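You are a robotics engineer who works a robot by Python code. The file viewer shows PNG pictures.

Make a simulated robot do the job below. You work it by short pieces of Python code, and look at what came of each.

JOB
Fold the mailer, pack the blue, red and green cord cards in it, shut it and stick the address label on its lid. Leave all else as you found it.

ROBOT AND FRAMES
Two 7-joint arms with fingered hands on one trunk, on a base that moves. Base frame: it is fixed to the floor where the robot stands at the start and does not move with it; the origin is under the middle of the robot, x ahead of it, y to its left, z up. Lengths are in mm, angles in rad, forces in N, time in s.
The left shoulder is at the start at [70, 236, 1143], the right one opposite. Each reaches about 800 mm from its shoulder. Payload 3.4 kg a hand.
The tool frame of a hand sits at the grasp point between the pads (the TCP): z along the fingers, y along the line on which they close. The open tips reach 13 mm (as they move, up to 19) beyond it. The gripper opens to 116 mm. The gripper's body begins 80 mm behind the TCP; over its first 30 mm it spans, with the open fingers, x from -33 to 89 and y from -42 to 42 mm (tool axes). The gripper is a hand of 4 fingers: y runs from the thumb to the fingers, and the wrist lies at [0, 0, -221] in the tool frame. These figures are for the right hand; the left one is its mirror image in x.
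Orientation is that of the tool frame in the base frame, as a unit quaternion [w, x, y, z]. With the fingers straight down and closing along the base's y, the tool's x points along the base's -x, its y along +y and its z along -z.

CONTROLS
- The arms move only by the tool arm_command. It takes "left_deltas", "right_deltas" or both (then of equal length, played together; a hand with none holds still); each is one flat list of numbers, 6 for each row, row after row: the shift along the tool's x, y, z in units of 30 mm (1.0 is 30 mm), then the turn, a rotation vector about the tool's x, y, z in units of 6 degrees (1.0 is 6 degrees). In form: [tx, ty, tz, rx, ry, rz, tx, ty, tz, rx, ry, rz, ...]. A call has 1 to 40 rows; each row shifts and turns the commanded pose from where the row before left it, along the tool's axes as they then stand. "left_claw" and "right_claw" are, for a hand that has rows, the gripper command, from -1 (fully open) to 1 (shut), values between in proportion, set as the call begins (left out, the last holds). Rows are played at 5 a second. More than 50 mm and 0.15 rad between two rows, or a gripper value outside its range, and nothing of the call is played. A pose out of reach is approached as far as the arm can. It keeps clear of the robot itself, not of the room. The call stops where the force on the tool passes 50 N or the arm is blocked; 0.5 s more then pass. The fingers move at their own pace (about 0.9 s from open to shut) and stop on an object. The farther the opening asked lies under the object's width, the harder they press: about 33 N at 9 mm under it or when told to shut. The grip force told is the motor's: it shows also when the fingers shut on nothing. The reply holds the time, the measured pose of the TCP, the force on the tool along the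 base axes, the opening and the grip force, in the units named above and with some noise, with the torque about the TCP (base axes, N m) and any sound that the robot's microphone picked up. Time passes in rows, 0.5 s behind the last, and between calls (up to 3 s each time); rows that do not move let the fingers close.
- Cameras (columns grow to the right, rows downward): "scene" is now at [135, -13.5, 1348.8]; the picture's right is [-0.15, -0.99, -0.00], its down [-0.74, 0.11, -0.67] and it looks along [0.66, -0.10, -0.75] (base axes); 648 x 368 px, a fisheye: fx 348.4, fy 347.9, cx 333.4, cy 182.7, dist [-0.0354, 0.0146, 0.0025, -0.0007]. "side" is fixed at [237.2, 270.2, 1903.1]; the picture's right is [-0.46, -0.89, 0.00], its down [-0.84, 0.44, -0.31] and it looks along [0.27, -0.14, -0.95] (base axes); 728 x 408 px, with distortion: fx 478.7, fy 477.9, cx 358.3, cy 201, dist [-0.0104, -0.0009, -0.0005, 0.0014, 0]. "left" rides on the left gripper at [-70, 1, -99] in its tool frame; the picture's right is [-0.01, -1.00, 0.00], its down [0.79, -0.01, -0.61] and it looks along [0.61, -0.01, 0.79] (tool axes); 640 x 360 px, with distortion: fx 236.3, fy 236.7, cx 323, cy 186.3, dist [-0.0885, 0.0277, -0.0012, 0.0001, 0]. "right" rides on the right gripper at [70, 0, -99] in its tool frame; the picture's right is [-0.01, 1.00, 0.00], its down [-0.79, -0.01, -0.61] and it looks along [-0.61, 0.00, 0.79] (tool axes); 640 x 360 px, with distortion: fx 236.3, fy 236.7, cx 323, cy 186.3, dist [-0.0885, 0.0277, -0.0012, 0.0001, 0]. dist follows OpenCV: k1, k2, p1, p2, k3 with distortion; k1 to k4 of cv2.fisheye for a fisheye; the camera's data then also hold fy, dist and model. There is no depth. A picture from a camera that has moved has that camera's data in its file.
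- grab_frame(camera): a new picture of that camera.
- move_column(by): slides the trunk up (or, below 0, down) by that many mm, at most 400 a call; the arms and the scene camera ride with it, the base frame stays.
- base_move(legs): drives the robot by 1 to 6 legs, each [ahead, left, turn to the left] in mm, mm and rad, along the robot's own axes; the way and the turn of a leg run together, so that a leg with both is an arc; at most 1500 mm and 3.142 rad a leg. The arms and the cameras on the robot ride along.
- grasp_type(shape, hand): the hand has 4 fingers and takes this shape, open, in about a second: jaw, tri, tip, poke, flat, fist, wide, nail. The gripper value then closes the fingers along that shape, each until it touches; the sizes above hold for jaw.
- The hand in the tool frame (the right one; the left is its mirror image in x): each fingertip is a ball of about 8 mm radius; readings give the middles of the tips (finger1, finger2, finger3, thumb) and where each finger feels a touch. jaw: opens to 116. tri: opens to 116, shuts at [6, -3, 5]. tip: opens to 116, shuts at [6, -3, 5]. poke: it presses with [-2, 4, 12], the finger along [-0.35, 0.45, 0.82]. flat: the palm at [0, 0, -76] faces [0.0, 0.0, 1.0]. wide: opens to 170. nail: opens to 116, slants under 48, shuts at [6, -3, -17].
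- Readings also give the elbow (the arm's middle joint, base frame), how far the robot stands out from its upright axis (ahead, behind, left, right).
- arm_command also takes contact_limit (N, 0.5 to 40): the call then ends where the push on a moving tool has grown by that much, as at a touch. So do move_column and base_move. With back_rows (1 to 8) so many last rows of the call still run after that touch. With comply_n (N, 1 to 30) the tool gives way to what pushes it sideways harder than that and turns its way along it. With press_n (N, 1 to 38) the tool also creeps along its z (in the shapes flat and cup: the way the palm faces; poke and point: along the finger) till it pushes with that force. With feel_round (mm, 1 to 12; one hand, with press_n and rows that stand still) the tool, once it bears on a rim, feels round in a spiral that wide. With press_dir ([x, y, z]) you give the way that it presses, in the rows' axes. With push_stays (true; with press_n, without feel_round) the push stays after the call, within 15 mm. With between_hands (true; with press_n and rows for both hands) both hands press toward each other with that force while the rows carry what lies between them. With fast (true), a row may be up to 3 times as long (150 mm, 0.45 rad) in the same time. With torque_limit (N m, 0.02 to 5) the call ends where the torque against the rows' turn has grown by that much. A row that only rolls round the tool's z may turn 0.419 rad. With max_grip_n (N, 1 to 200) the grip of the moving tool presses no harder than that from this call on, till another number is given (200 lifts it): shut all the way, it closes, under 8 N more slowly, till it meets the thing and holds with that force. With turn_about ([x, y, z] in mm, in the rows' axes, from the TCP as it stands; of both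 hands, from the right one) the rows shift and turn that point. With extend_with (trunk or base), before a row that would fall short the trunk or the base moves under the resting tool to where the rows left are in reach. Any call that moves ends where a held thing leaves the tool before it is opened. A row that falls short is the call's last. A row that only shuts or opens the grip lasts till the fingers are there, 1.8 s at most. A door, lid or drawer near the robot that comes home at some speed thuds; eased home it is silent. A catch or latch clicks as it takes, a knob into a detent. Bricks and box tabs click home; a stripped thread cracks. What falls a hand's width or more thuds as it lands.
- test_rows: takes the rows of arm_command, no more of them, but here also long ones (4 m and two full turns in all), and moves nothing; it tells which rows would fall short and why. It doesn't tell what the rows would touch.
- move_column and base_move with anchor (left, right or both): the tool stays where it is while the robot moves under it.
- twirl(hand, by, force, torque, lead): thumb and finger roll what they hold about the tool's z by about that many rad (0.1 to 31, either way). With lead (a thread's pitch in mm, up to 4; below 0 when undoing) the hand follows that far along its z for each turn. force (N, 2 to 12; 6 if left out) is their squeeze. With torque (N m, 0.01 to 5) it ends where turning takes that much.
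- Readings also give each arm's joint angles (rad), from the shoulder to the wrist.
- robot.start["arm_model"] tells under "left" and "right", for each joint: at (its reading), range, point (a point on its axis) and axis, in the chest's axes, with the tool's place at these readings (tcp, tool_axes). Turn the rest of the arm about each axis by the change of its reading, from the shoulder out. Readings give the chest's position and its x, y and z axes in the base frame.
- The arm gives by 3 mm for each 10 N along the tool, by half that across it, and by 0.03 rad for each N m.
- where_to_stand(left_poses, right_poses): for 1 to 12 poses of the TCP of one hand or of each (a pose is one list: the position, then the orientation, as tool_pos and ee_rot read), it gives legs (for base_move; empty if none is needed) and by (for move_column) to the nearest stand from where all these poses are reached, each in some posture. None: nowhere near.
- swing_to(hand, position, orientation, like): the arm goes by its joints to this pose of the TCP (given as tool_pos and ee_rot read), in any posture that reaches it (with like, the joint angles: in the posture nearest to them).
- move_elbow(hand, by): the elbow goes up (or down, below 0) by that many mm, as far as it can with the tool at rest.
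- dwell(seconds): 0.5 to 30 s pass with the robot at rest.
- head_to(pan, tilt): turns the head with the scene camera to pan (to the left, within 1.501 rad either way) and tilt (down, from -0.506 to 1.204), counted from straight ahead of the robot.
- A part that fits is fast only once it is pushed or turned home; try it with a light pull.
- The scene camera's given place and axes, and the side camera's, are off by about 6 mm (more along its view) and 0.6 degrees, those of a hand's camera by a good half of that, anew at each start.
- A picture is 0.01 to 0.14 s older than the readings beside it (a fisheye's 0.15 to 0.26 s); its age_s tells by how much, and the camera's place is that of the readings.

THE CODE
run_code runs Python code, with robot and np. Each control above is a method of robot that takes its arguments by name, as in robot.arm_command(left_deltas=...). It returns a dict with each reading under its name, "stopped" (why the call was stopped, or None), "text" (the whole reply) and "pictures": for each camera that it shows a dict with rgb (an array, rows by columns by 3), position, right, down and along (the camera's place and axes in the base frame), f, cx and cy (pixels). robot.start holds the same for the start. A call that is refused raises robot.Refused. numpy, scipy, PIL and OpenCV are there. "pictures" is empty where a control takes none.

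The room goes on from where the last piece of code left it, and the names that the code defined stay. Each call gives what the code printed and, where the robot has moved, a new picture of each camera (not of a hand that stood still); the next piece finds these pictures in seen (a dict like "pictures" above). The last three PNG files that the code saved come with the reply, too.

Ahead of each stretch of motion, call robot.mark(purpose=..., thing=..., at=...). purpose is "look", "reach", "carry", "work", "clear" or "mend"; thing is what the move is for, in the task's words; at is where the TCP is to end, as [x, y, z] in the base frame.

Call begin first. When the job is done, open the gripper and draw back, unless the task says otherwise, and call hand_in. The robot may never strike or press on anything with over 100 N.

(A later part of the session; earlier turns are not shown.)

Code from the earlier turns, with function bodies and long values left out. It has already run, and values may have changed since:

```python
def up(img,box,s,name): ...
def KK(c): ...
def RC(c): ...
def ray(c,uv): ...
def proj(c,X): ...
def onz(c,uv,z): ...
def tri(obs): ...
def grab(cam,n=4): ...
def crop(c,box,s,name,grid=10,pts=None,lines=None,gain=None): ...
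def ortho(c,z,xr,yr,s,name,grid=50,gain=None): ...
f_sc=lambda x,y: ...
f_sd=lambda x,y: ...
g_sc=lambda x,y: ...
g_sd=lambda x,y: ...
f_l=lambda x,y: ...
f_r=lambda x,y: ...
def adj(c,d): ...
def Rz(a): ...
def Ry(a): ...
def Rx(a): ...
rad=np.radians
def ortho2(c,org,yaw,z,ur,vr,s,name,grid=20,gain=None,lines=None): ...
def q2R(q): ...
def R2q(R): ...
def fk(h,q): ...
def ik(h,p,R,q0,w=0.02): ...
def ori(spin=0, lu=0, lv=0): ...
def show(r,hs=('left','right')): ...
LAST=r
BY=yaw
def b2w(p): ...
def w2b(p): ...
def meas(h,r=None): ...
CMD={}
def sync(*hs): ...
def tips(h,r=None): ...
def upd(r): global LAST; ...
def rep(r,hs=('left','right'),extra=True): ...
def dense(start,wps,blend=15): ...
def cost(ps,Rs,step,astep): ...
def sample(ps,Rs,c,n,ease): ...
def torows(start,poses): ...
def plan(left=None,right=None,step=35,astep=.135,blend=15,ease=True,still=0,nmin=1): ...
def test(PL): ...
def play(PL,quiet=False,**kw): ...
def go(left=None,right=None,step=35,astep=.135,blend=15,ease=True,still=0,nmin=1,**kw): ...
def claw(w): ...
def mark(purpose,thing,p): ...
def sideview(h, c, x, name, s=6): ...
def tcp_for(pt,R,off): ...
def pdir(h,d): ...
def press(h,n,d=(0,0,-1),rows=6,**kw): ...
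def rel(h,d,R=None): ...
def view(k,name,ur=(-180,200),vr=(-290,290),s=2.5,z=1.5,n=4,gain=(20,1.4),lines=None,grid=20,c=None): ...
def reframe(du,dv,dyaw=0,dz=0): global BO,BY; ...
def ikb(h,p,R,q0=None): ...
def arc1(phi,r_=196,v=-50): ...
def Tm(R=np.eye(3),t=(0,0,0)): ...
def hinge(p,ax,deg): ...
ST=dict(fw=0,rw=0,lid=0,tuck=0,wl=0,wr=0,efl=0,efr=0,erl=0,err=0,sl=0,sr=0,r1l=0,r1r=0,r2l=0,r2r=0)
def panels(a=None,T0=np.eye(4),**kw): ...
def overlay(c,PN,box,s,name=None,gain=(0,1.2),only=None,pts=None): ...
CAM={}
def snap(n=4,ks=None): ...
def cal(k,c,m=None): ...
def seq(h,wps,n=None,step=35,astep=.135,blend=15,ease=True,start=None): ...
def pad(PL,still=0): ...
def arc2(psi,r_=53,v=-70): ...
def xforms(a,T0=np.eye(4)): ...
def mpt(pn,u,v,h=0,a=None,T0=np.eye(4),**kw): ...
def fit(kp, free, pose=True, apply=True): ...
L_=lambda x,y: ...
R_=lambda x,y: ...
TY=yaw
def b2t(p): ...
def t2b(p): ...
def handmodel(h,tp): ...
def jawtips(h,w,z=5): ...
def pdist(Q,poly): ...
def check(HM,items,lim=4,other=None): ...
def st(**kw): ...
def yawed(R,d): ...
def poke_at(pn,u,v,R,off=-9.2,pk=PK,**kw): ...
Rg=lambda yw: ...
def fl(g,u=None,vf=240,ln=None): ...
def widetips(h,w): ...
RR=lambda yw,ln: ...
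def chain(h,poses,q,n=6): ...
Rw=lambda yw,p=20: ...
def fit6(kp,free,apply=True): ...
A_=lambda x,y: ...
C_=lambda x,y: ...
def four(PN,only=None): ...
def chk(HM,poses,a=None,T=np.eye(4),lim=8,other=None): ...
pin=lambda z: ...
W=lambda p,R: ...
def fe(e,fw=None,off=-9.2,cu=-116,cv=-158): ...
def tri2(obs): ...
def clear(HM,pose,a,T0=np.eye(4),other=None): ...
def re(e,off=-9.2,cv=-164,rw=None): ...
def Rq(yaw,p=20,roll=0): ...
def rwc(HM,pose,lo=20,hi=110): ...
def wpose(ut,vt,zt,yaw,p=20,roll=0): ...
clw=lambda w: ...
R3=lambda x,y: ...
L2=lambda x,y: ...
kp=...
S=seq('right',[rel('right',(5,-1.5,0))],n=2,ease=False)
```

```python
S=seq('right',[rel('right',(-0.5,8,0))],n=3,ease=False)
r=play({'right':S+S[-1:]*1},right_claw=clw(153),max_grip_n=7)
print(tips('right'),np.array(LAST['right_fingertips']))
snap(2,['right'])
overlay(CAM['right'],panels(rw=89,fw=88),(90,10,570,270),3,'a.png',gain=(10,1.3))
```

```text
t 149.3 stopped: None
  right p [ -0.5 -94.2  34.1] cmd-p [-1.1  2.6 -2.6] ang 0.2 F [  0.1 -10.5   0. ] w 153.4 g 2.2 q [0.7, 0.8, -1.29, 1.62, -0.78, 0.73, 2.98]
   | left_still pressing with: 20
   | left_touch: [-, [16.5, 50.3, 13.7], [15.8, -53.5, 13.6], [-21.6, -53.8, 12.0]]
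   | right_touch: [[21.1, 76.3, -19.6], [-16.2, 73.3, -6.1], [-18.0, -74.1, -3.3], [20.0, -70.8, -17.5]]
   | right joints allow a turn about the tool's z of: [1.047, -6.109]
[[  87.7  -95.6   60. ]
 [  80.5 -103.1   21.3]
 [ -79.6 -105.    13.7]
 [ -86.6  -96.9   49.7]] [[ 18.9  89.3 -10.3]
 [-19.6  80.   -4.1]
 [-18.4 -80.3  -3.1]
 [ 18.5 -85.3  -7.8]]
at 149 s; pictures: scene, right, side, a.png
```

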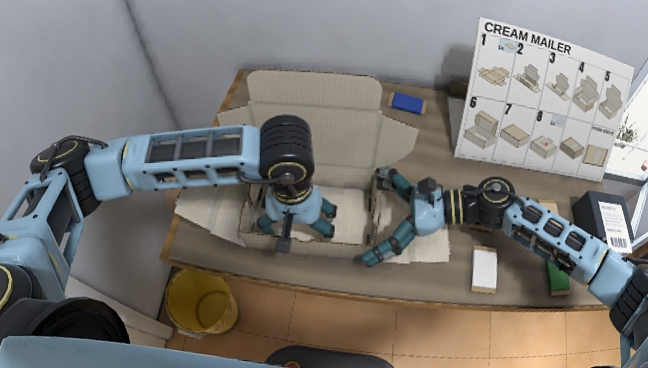

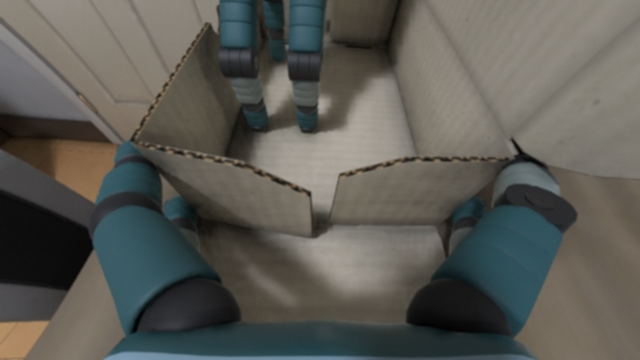

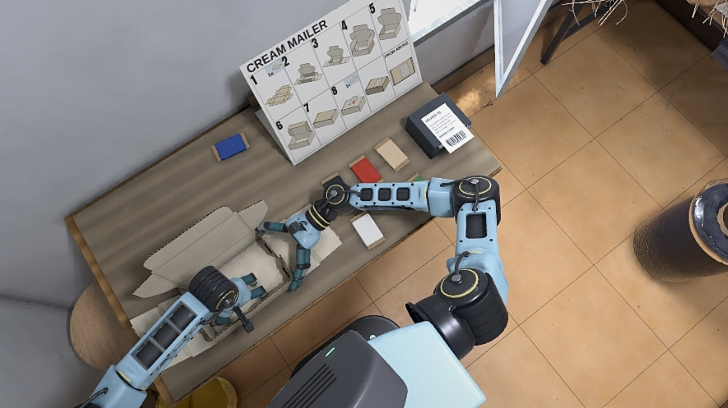

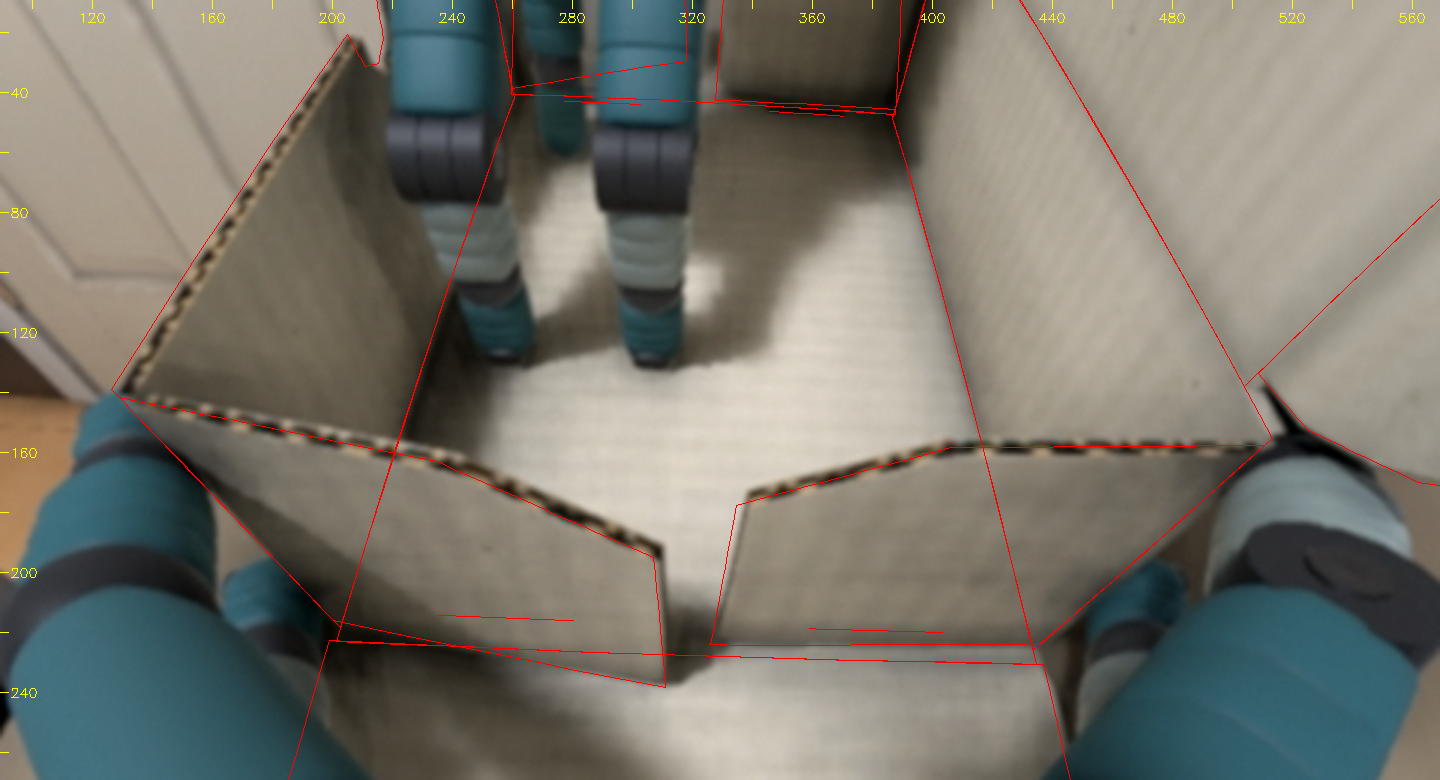

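```python
S=seq('right',[rel('right',(0,-5,0))],n=2,ease=False)
r=play({'right':S+S[-1:]*2})
print(tips('right'),np.array(LAST['right_fingertips']))
snap(2,['right'])
overlay(CAM['right'],panels(rw=89,fw=88),(90,10,570,270),3,'a.png',gain=(10,1.3))
```

```text
t 150.7 stopped: None
  right p [ -0.4 -97.1  32.1] cmd-p [-1.2  0.6 -0.6] ang 0.5 F [ 1.1 -1.5  1.9] w 155.7 g 4.9 q [0.7, 0.81, -1.29, 1.62, -0.78, 0.74, 2.97]
   | left_mean force: [-0.4, 3.08, 19.56]
   | left_still pressing with: 20
   | left_touch: [[-18.5, 53.0, 12.1], [18.0, 54.7, 12.2], [18.1, -53.4, 11.6], [-17.2, -52.8, 12.4]]
   | right_mean force: [1.12, -1.16, 1.99]
   | right_touch: [[20.3, 77.1, -17.9], [-17.2, 74.3, -4.3], [-18.6, -73.3, -0.9], [20.1, -72.1, -14.4]]
   | right joints allow a turn about the tool's z of: [1.047, -6.109]
[[  87.7  -98.    58.1]
 [  81.5 -105.9   20.2]
 [ -79.5 -108.4   11.7]
 [ -87.6  -99.3   47.5]] [[ 18.9  89.3 -10.3]
 [-19.   80.9  -4.5]
 [-18.4 -80.3  -3.1]
 [ 18.8 -86.3  -7. ]]
at 151 s; pictures: scene, side, a.png
```

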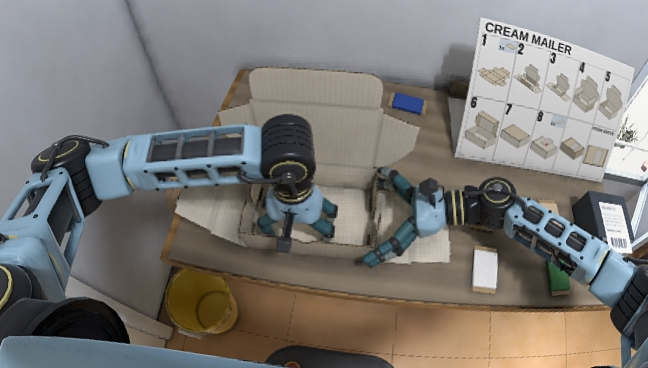

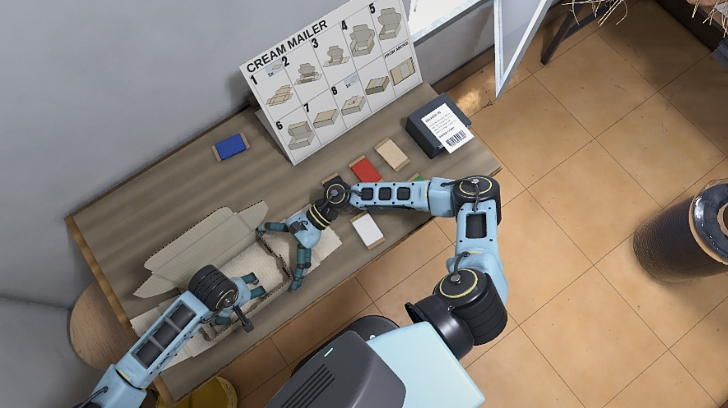

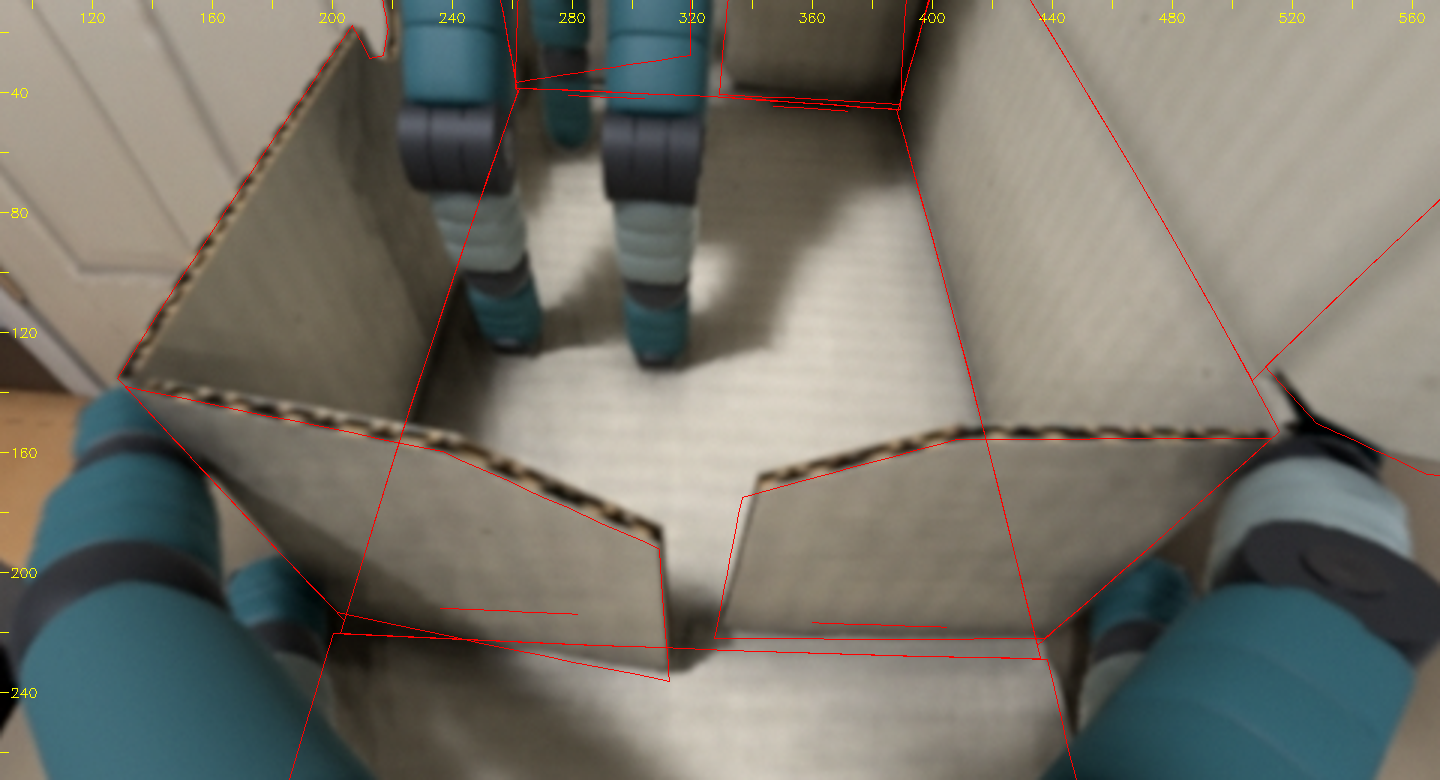

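```python
reframe(0.5,1.2,0); ST.update(fw=88,rw=88,lid=-1,erl=89,efl=70)
HN=handmodel('left',jawtips('left',44,-17))
def roll(s,ph,d,lam,off=-9.25,u=-3,h='left',w=44,spin=180):
    n=h[0]; sg=1 if n=='l' else -1
    kw={'s'+n:s,'r1'+n:ph/2,'r2'+n:ph/2}; R=ori(spin if n=='l' else 0,0,sg*lam)
    I=mpt('r2'+n,u,sg*(186.5+d),off,**kw); y=(w/2+8)*np.sign((R.T@[0,-sg*np.cos(rad(lam)),np.sin(rad(lam))])[1])
    p=tcp_for(I,R,(0,y,-17)); O=p+R@[0,-y,-17]
    return (p,R),st(**kw,**{'ef'+n:90}),I,O
RP=[(40,0,54,58,-20),(55,0,54,58,-15),(75,0,54,58,-10),(91,0,52,58,-9.25),(91,22,48,54,-9.25),(91,45,44,48,-9.25),(91,68,40,39,-9.25),(91,90,38,29,-9.25),(91,112,42,20,-9.25),(91,135,50,12,-9.25)]
for a in RP:
    ps,A,I,O=roll(*a); print(a,'TCP',ps[0],'I',I[1:],'O',O[1:]); chk(HN,[ps],a=A,lim=7)
q=chain('left',[('up',((-25,25,105),ori(178)))]+[('over',((-5,200,135),ori(180,0,35)))]+[(str(a[:2]),roll(*a)[0]) for a in RP]+[('end',((-3,107,-2),ori(180)))],np.array(LAST['left_joint angles']))
```

```text
(40, 0, 54, 58, -20) TCP [ -3.  224.4  34.8] I [222.9  69.2] O [254.7  18.4]
  f0m-r2l -4@0; f1m-r2l -4@0; f1t-r2l 2@0; f0t-r2l 2@0; f3m-table 3@0; f2m-table 3@0; f2t-table 7@0; f3t-table 7@0
(55, 0, 54, 58, -15) TCP [ -3.  198.8  64.4] I [197.4  98.9] O [229.1  48. ]
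  f0m-r2l -2@0; f1m-r2l -2@0; f0t-r2l 0@0; f1t-r2l 0@0
(75, 0, 54, 58, -10) TCP [ -3.  155.3  89.5] I [153.8 124. ] O [185.6  73.1]
  f0t-r2l -1@0; f1t-r2l -1@0; f0m-r2l -1@0; f1m-r2l -1@0
(91, 0, 52, 58, -9.25) TCP [ -3.  119.   94.7] I [117.5 129.1] O [149.3  78.3]
  f1t-r2l 0@0; f0t-r2l 0@0; f0m-r2l 3@0; f1m-r2l 3@0
(91, 22, 48, 54, -9.25) TCP [ -3.  101.6  90.4] I [ 97.7 124.6] O [133.   76.1]
  f0t-r2l 0@0; f1t-r2l 0@0
(91, 45, 44, 48, -9.25) TCP [-3.  88.9 80. ] I [ 81.5 113.7] O [121.6  69.1]
  f0t-r2l 0@0; f1t-r2l 0@0; f2t-sl 3@0; f3t-sl 3@0; f2t-r1l 3@0; f3t-r1l 3@0; f3t-efl 6@0; f2t-erl 6@0
(91, 68, 40, 39, -9.25) TCP [-3.  84.1 66.7] I [71.5 98.8] O [118.2  61. ]
  f2t-sl -0@0; f3t-sl -0@0; f0t-r2l 0@0; f1t-r2l 0@0; f2t-erl 1@0; f3t-efl 1@0; f2t-r1l 4@0; f3t-r1l 4@0
(91, 90, 38, 29, -9.25) TCP [-3.  84.5 54.2] I [66.5 83.6] O [118.9  54.5]
  f0t-r2l 0@0; f1t-r2l 0@0; f2t-sl 0@0; f3t-sl 0@0; f2t-erl 1@0; f3t-efl 2@0
(91, 112, 42, 20, -9.25) TCP [-3.  83.9 39.9] I [61.6 66.1] O [117.9  45.6]
  f2t-sl -1@0; f3t-sl -1@0; f0t-r2l 0@0; f1t-r2l 0@0; f2t-erl 0@0; f3t-efl 1@0
(91, 135, 50, 12, -9.25) TCP [-3.  87.7 20.5] I [61.9 43.3] O [120.5  30.9]
  f0t-r2l 0@0; f1t-r2l 0@0; f2t-sl 1@0; f3t-sl 1@0; f2t-erl 3@0; f3t-efl 4@0
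up [1.16, 0.71, -1.33, 2.09, -1.85, 1.69, 2.91] err 0.1 0.0 elbow [-111.3  315.9  296.9] margin 0.09
over [0.97, 1.55, -1.17, 1.98, -1.07, 1.16, 1.87] err 0.0 0.0 elbow [-282.9  439.4  371.7] margin 0.53
(40, 0) [0.71, 1.36, -1.3, 1.48, -0.53, 1.15, 1.13] err 0.0 0.0 elbow [-255.5  427.1  322.2] margin 0.86
(55, 0) [0.75, 1.42, -1.28, 1.63, -0.56, 1.09, 1.24] err 0.0 0.0 elbow [-262.6  431.5  335.1] margin 0.89
(75, 0) [0.79, 1.43, -1.26, 1.78, -0.62, 0.99, 1.39] err 0.0 0.0 elbow [-262.6  432.2  339.6] margin 0.73
(91, 0) [0.8, 1.39, -1.26, 1.86, -0.69, 0.91, 1.49] err 0.0 0.0 elbow [-254.5  429.1  333.4] margin 0.65
(91, 22) [0.84, 1.36, -1.28, 1.92, -0.83, 0.86, 1.64] err 0.0 0.0 elbow [-247.3  426.3  330.2] margin 0.59
(91, 45) [0.89, 1.32, -1.31, 1.97, -1.04, 0.84, 1.84] err 0.0 0.0 elbow [-237.2  422.2  326.3] margin 0.55
(91, 68) [0.96, 1.27, -1.36, 2.01, -1.3, 0.88, 2.1] err 0.0 0.0 elbow [-223.5  416.2  323.4] margin 0.5
(91, 90) [1.03, 1.2, -1.4, 2.04, -1.53, 0.98, 2.33] err 0.0 0.0 elbow [-206.2  407.3  319.7] margin 0.47
(91, 112) [1.05, 1.11, -1.42, 2.04, -1.71, 1.11, 2.5] err 0.0 0.0 elbow [-187.3  394.2  310.8] margin 0.47
(91, 135) [0.99, 1.02, -1.38, 2.02, -1.87, 1.24, 2.59] err 0.0 0.0 elbow [-174.9  379.3  292.6] margin 0.41
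end [0.87, 0.91, -1.3, 1.97, -2.07, 1.47, 2.65] err 0.0 0.0 elbow [-167.9  359.5  264.2] margin 0.36
at 151 s; pictures: none, as the robot has not moved
```

```python
R58=ori(180,0,58)
wl=[((-29,20,60),ori(179)),((-24,40,108),ori(178,0,3)),((-10,190,128),ori(180,0,26)),((-5,268,98),ori(180,0,50)),((-3,266,48),R58)]
S=seq('left',wl,step=36,blend=14)
chk(HN,S[1:],lim=15)
r=test({'left':S})
if 'every row' in r['text']:
    mark('reach','mailer: left side flap',S[-1][0])
    r=play({'left':S},left_claw=claw(44)); rep(r,('right',),False)
    print(np.array(LAST['left_fingertips']),tips('left'),tips('right'))
    snap(2); four(panels())
```

```text
13 rows; every row is in reach
left fingertips at the last pose, as now bent (base frame): [[450.0, 677.0, 843.0], [488.0, 682.0, 847.0], [478.0, 735.0, 763.0], [440.0, 728.0, 763.0]]
t 152.4 stopped: stopped in row 4 (right hand): the held thing left the tool; the commanded pose is now the measured one
  left p [-26.4  25.5  61.4] cmd-p [ 23.4 240.5 -13.4] ang 57.2 F [0.  0.8 0.2] w 10.5 g 30.5 q [1.06, 0.73, -1.36, 2.08, -1.96, 1.62, 2.9]
   | right_touch: [[25.8, 77.3, -9.2], -, -, -]
   | left joints allow a turn about the tool's z of: [5.934, -0.349]
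   | stopped in row 4 (right hand): the held thing left the tool; the commanded pose is now the measured one
t 152.4 stopped: stopped in row 4 (right hand): the held thing left the tool; the commanded pose is now the measured one
  right p [ -1.9 -97.7  31.5] cmd-p [-0.2 -0.   0. ] ang 0.4 F [ 0.3 -1.   0.1] w 149.9 g 0.1 q [0.7, 0.81, -1.29, 1.63, -0.78, 0.73, 2.97]
[[-18.6   4.2 -27.2]
 [ 19.3   5.2 -25. ]
 [ 19.8  -5.5 -25.9]
 [-18.5 -11.  -21.5]] [[-45.   22.1  88.7]
 [ -7.1  20.2  86.4]
 [ -6.4  30.9  87.2]
 [-44.6  37.2  82.8]] [[  77.5  -93.9   54.8]
 [  83.8 -108.3   20.7]
 [ -86.2 -112.9   11.7]
 [ -85.4  -98.9   47.7]]
at 153 s; pictures: scene, left, side, a.png, b.png, c.png
```

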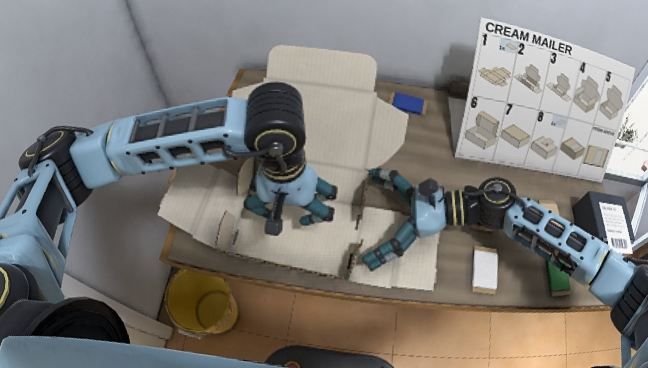

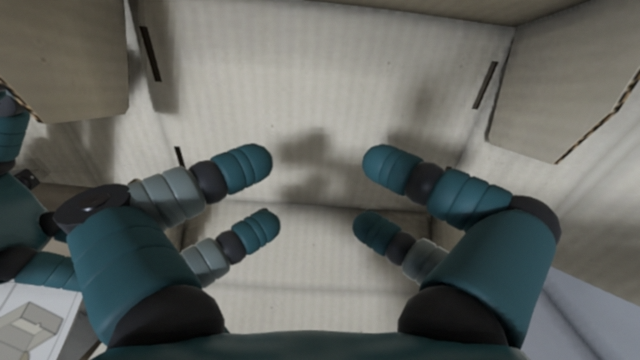

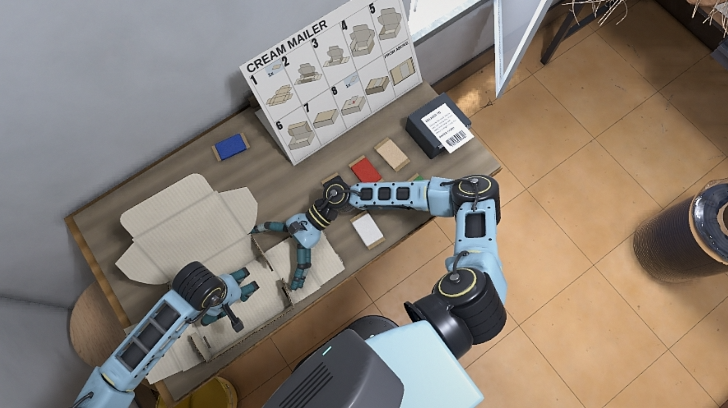

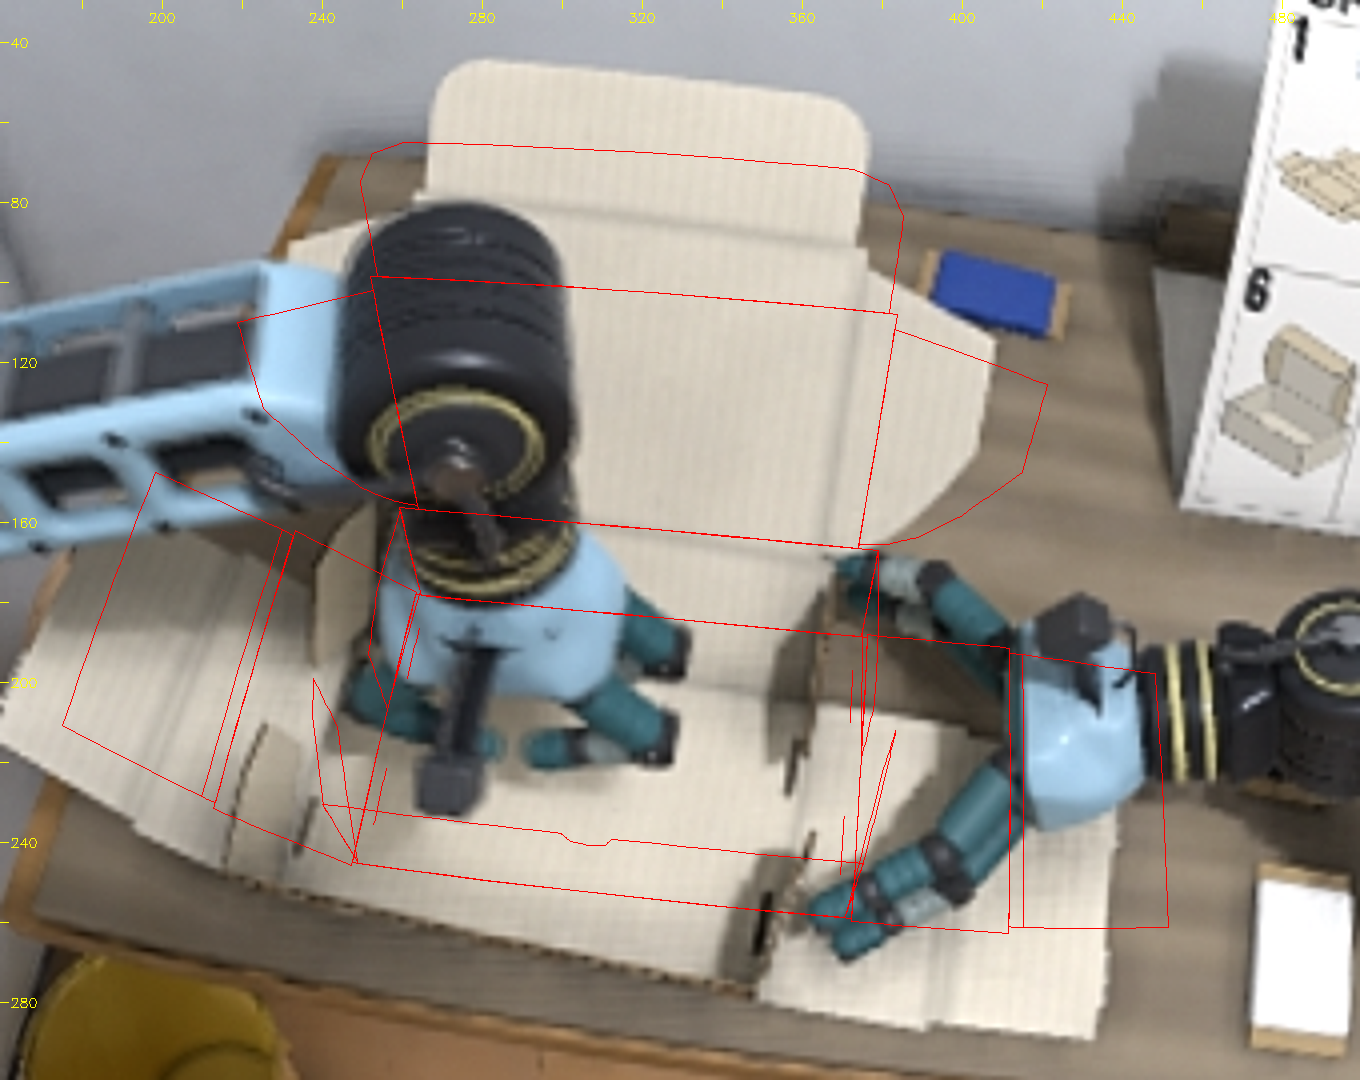

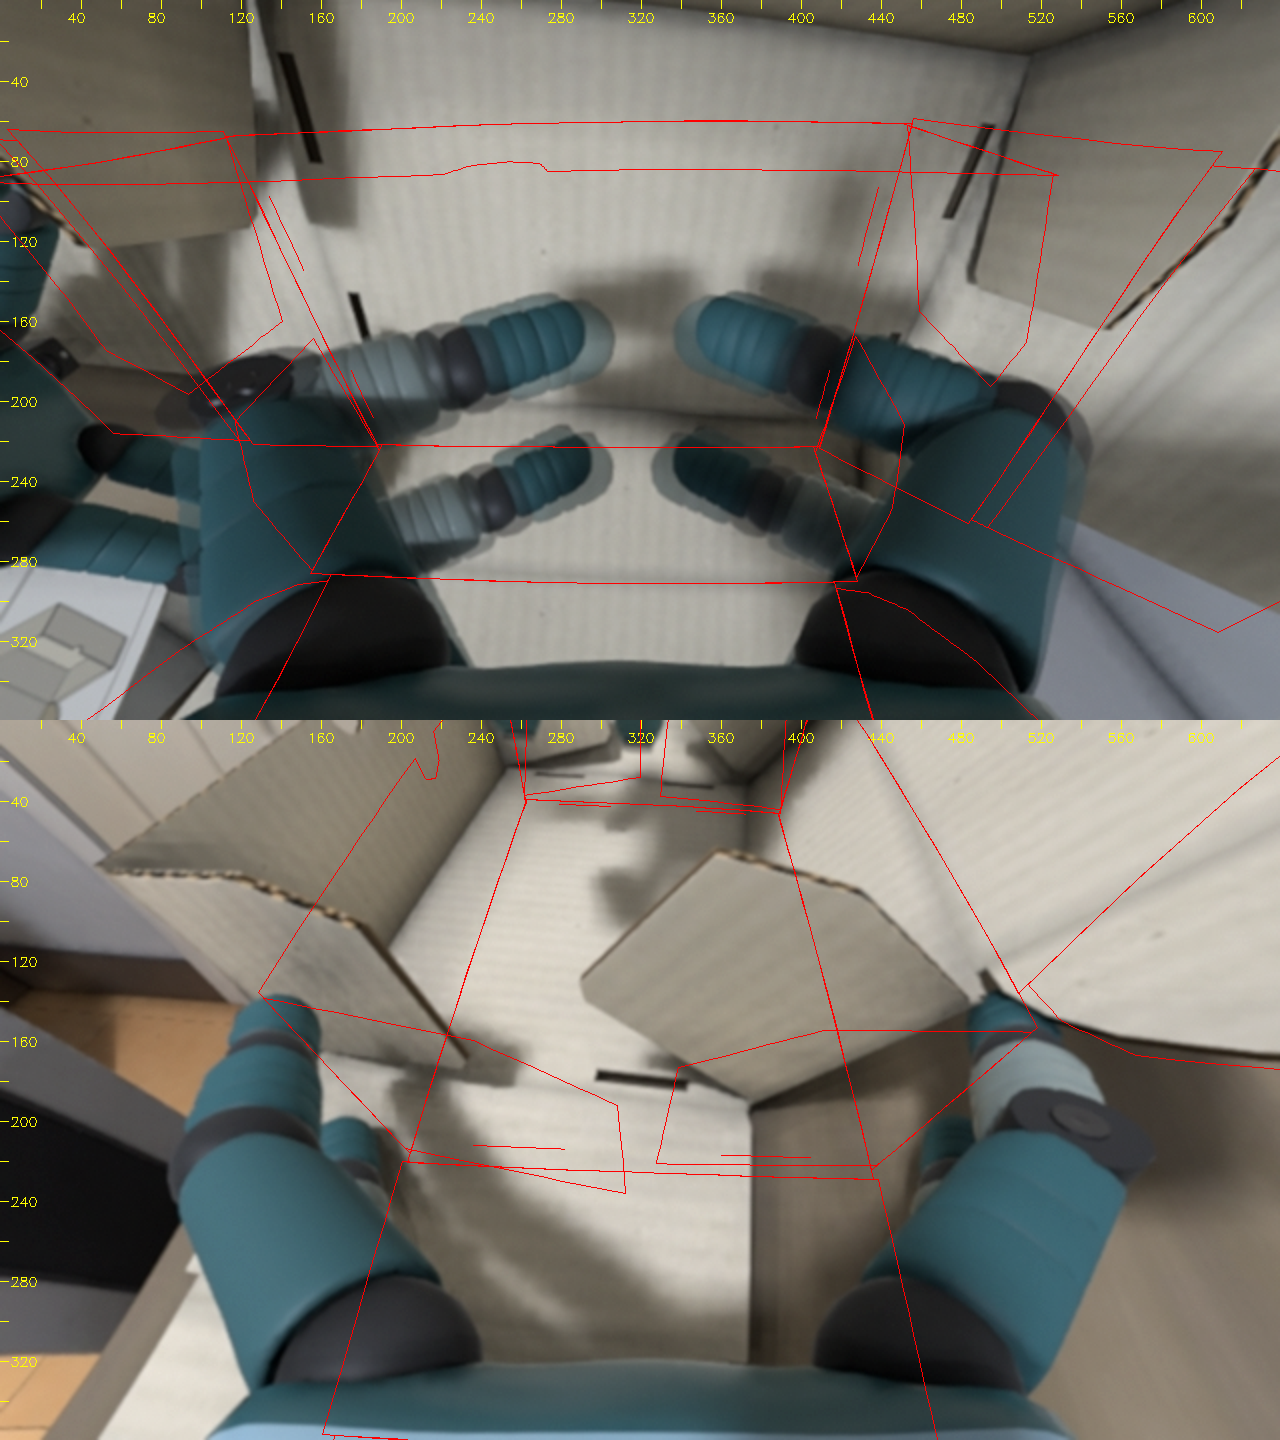

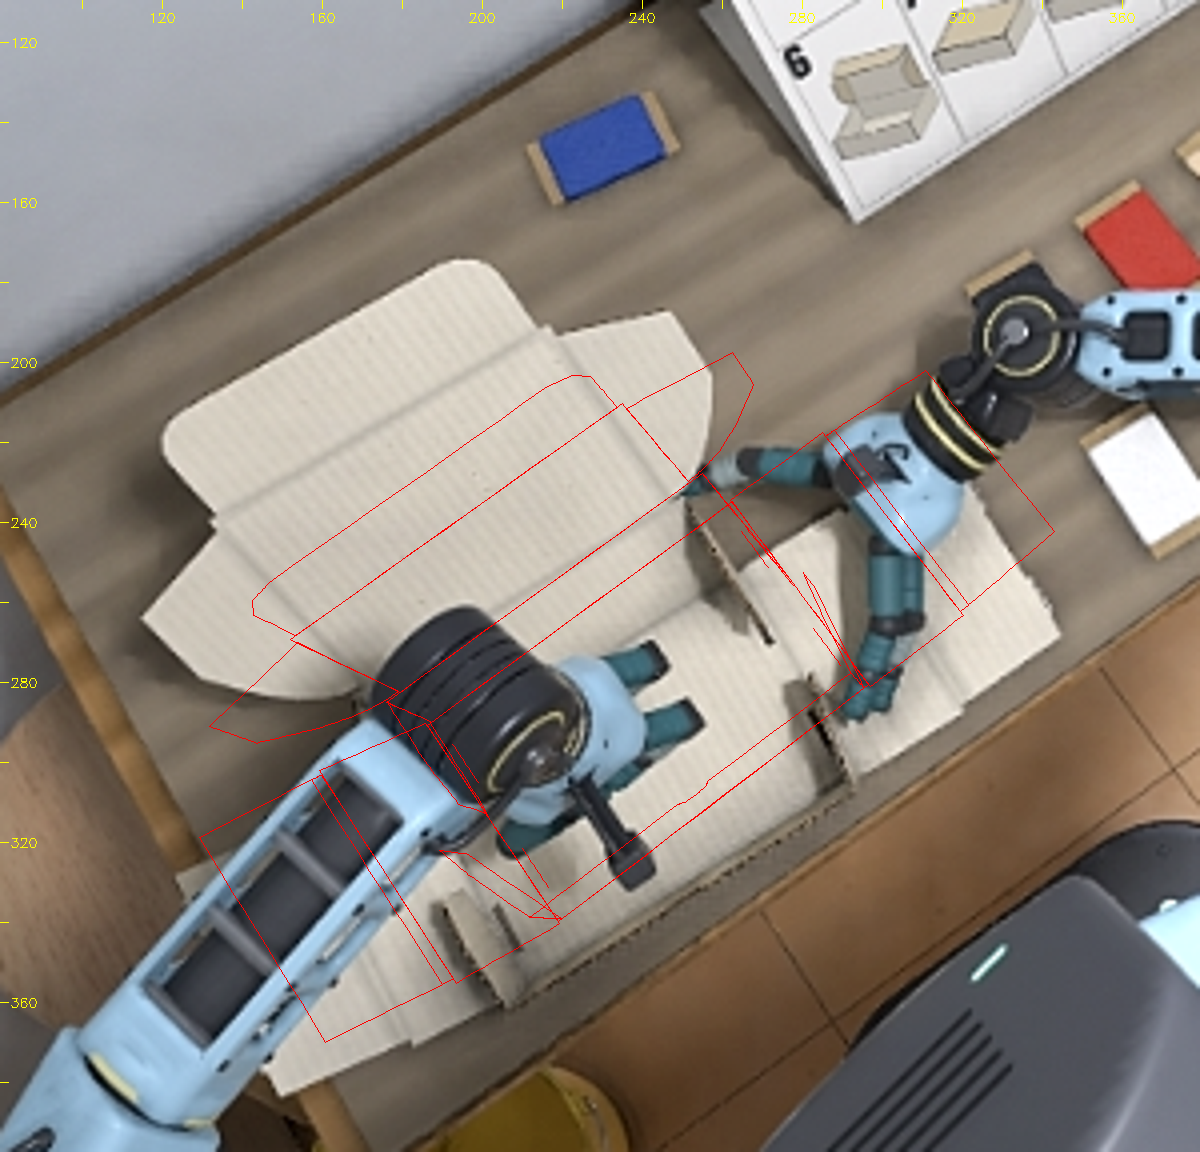

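```python
sync('left','right')
snap(2)
ST.update(fw=65,rw=50,sl=35,efl=75,erl=85)
kp=[A_(755,995)+('fw',-140.5,-107.5),A_(1094,1037)+('r2r',-66,-254.5),A_(925,1030)+('sr',-73,-180),A_(995,345)+('wr',252,-160),A_(290,240)+('wl',252,160),
C_(1060,635)+('r2r',-66,-254.5),C_(280,1095)+('r2l',-66,254.5),C_(178,876)+('r2l',66,254.5),C_(669,311)+('wr',252,-160),C_(141,617)+('wl',252,160),C_(857,789)+('fw',-140.5,-107.5),C_(512,1008)+('fw',-140.5,107.5),
R_(97,865)+('fw',-140.5,-107.5),R_(243,879)+('efr',-136.5,-150),R_(356,923)+('efr',-123,-175.5),R_(467,1058)+('efr',-75,-175.5),R_(582,982)+('err',75,-175.5),R_(720,852)+('err',123,-175.5),R_(865,891)+('err',136.5,-150),R_(750,1108)+('base',71.5,-110.5),
L_(972,280)+('efl',-75,175.5),L_(1106,328)+('efl',-123,175.5),L_(1030,56)+('base',-71.5,107.5),A_(315,662)+('erl',75,175.5),A_(313,562)+('erl',123,175.5)]
x=fit(kp,['fw','rw','lid','sl','efr','err','efl','erl','wr'])
print(b2t((0,0,0)),np.degrees(BY-TY),CMD['left'][0],CMD['right'][0])
four(panels())
```

```text
pose [-29.1  27.9  -5.3] {'fw': 73.1, 'rw': 51.4, 'lid': 2.3, 'sl': 41.0, 'efr': 81.6, 'err': 93.4, 'efl': 90.3, 'erl': 87.0, 'wr': 1.7} res [0.1 0.2 0.6 0.7 0.9 0.3 0.1 0.8 0.4 0.5 1.  1.4 4.4 2.8 0.7 2.8 0.7 0.5 2.1 2.5 2.2 0.8 1.5 0.8 0.5]
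[-60.4  29.5   0. ] -3.043577501502625 [ 2.9 -2.1 61.4] [  38.8 -122.5   31.5]
at 153 s; pictures: a.png, b.png, c.png
```

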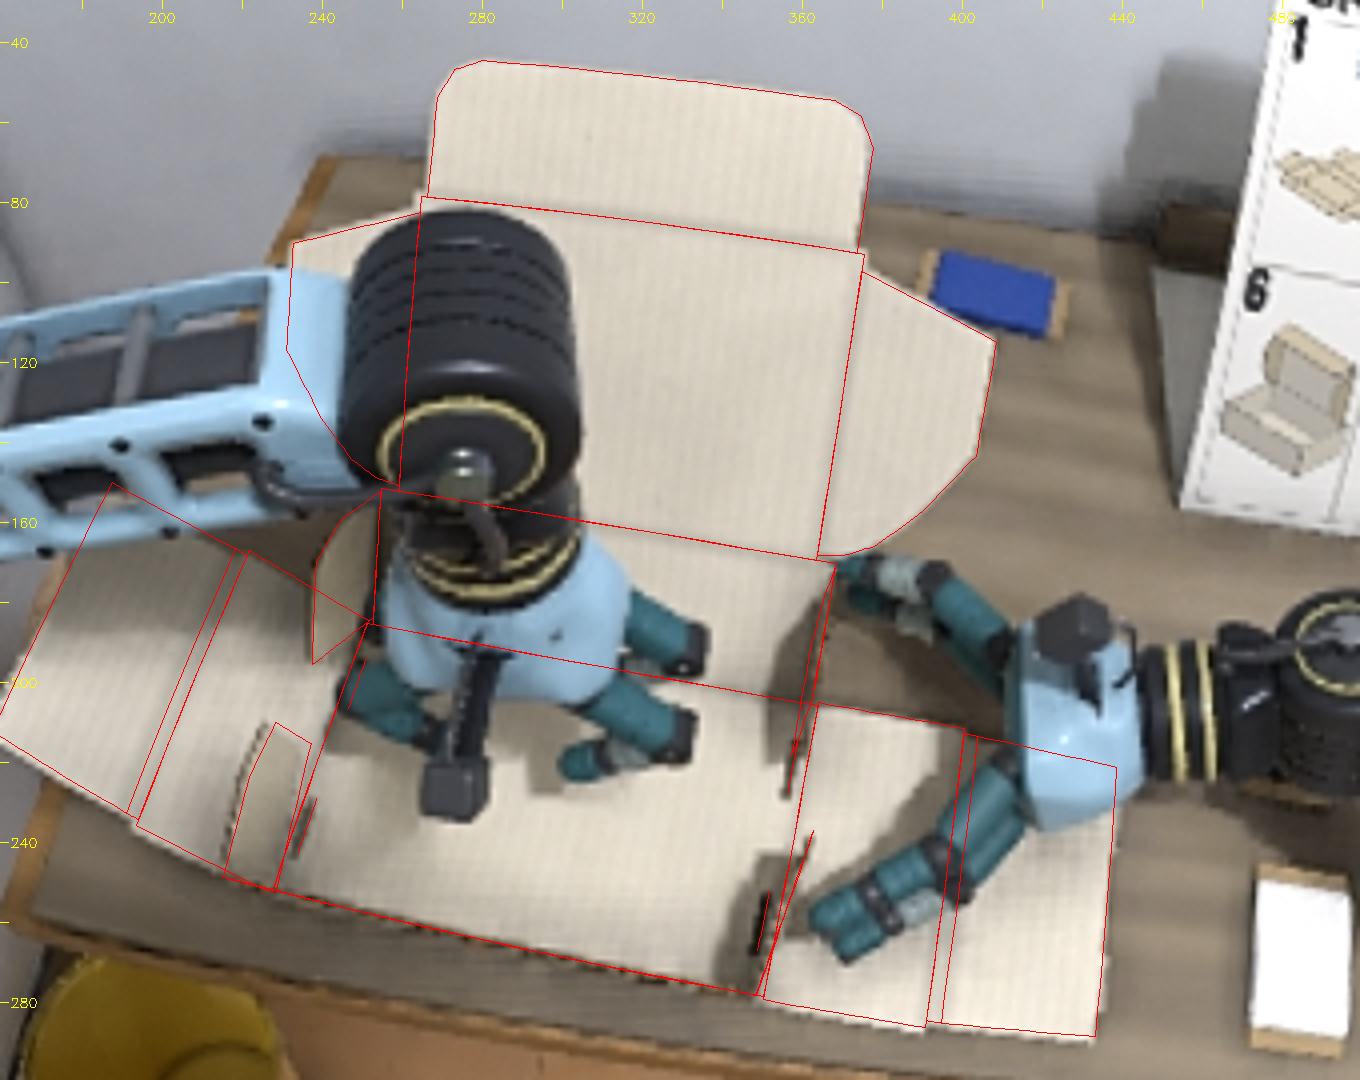

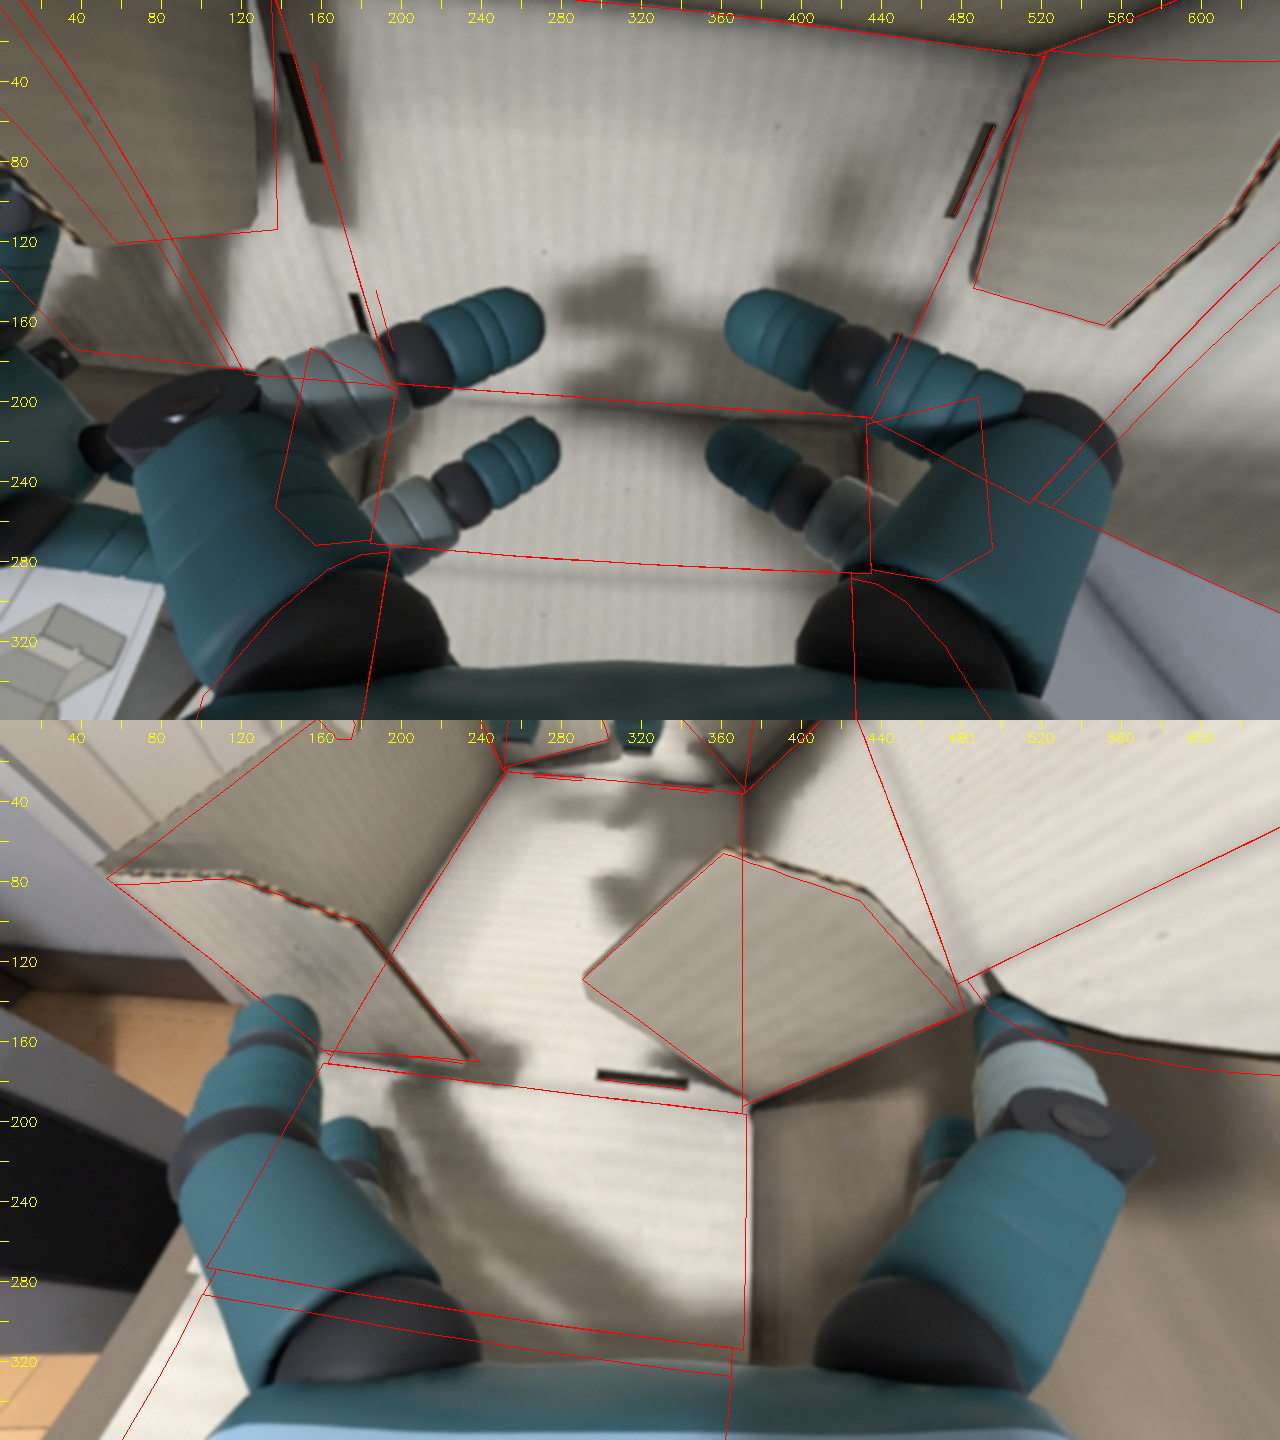

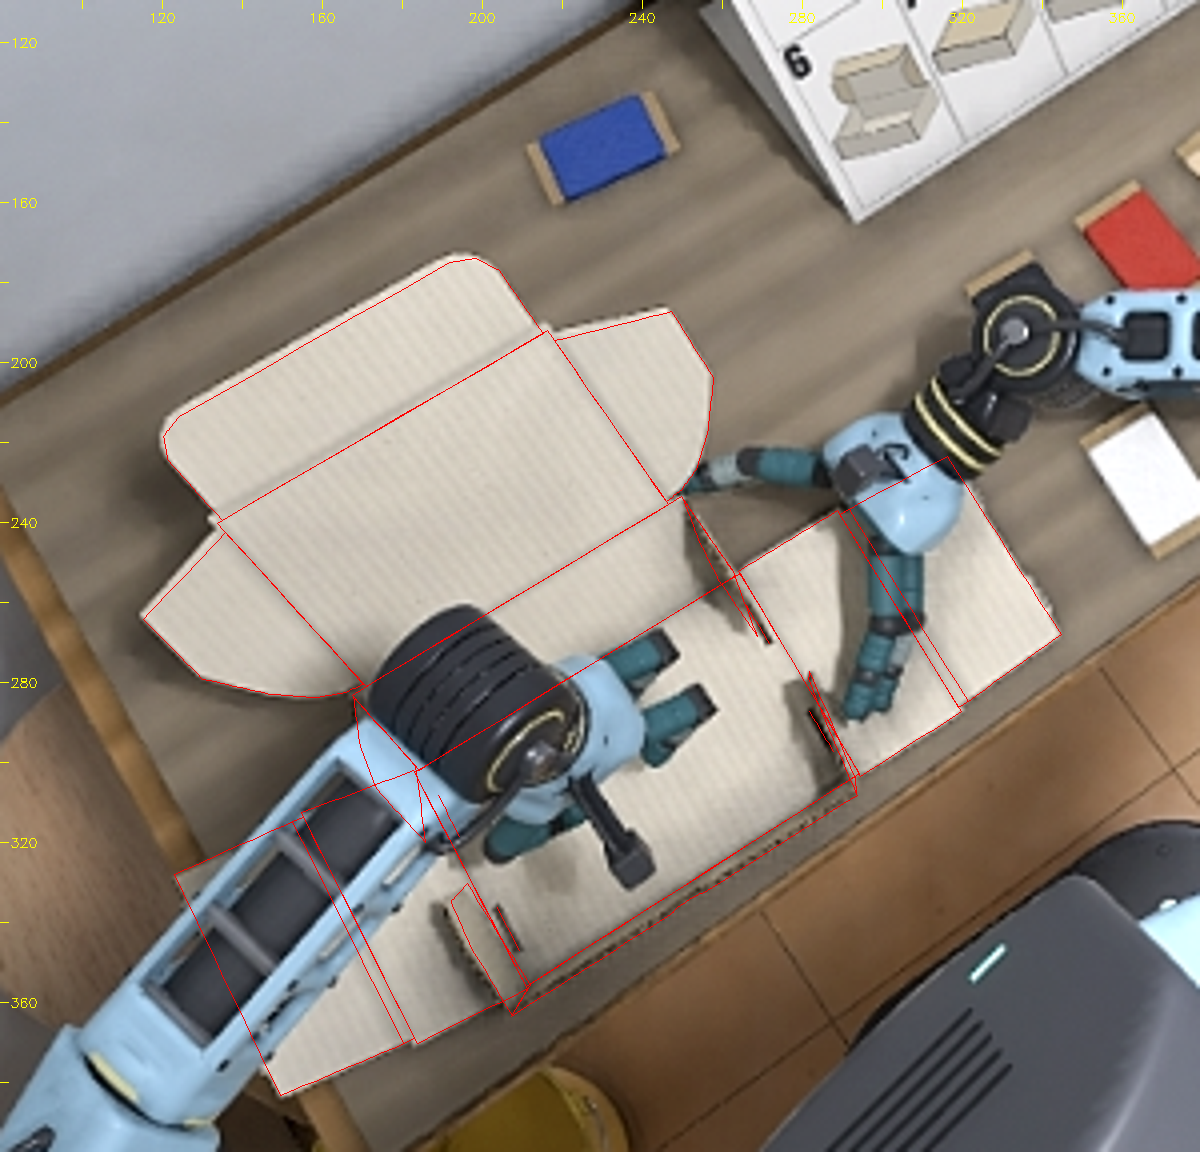

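```python
r=upd(robot.dwell(seconds=0.5)); sync('left','right'); rep(r,extra=False); print(np.array(LAST['left_fingertips']))
ST.update(efl=87)
def earp(th,lend=-23,a=47.5,b=37,back=0,v=108.5,spin=178):
    R=ori(spin,lend+90-th,0); t=rad(th)
    m=np.array([71.5+a*np.cos(t)-b*np.sin(t),v,1.25+a*np.sin(t)+b*np.cos(t)])
    return (tcp_for(m-back*R[:,2],R,(0,0,-18)),R)
HNc=handmodel('left',jawtips('left',2.5,-19))
wl=[((12,30,84),ori(178,4)),(earp(51,back=38)[0]+[0,-12,0],earp(51)[1]),earp(51,back=25),earp(51)]
S=seq('left',wl,step=30,blend=8); chk(HN,S,lim=12)
for th in (51,65,78,90): chk(HNc,[earp(th)],a=st(rw=th),lim=12)
S2=seq('left',[earp(t) for t in (60,70,80,90)],start=S[-1],step=20,astep=.11)
r=test({'left':S+S2}); print(len(S),len(S2))
q=chain('left',[('a',wl[0]),('b',wl[1]),('c',earp(51)),('d',earp(90))],np.array(LAST['left_joint angles']))
```

```text
t 153.6 stopped: None
  left p [ 2.7 -1.6 61.1] cmd-p [0. 0. 0.] ang 0.0 F [0.3 0.2 0.4] w 43.6 g 0.0 q [1.06, 0.73, -1.36, 2.08, -1.96, 1.62, 2.9]
  right p [  39.5 -122.6   32.2] cmd-p [0. 0. 0.] ang 0.0 F [-0.5  0.2 -0.5] w 154.0 g 0.1 q [0.7, 0.81, -1.29, 1.63, -0.78, 0.74, 2.97]
[[-19.2  27.4 -15. ]
 [ 19.7  27.5 -15. ]
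 [ 19.4 -27.7 -15.4]
 [-19.3 -26.5 -15.2]]
  f2t-erl 8@4; f3t-erl 9@4; f1t-rw 11@7
  f3t-erl -1@0; f2t-erl -1@0; f1t-erl 1@0; f0t-erl 1@0; f1t-rw 11@0
  f3t-erl -1@0; f2t-erl -1@0; f1t-erl 1@0; f0t-erl 1@0; f1t-rw 11@0
  f3t-erl -1@0; f2t-erl -1@0; f1t-erl 1@0; f0t-erl 1@0; f3p-r2l 10@0; f1t-rw 11@0; f3m-r2l 12@0
  f3t-erl -1@0; f2t-erl -1@0; f1t-erl 1@0; f3p-r2l 1@0; f0t-erl 1@0; f3p-r1l 1@0; cam-efl 3@0; f3m-r1l 3@0; f3m-r2l 3@0; f3m-sl 4@0; f3p-sl 4@0; f1t-rw 11@0
16 rows; every row is in reach
left fingertips at the last pose, as now bent (base frame): [[490.0, 553.0, 802.0], [525.0, 555.0, 817.0], [522.0, 609.0, 818.0], [487.0, 607.0, 803.0]]
8 8
a [1.15, 0.8, -1.36, 2.03, -1.81, 1.65, 2.69] err 0.0 0.0 elbow [-121.8  295.8  299. ] margin 0.31
b [1.44, 0.73, -1.65, 1.53, -1.47, 1.6, 2.29] err 0.0 0.0 elbow [-96.2 282.5 347.8] margin 0.4
c [1.46, 0.75, -1.8, 1.54, -1.45, 1.48, 2.26] err 0.0 0.0 elbow [-100.2  287.5  349.2] margin 0.53
d [1.12, 1.17, -1.62, 2.26, -2.4, 1.17, 2.76] err 0.0 0.0 elbow [-200.8  356.7  319.9] margin 0.24
at 154 s; pictures: scene, side
```

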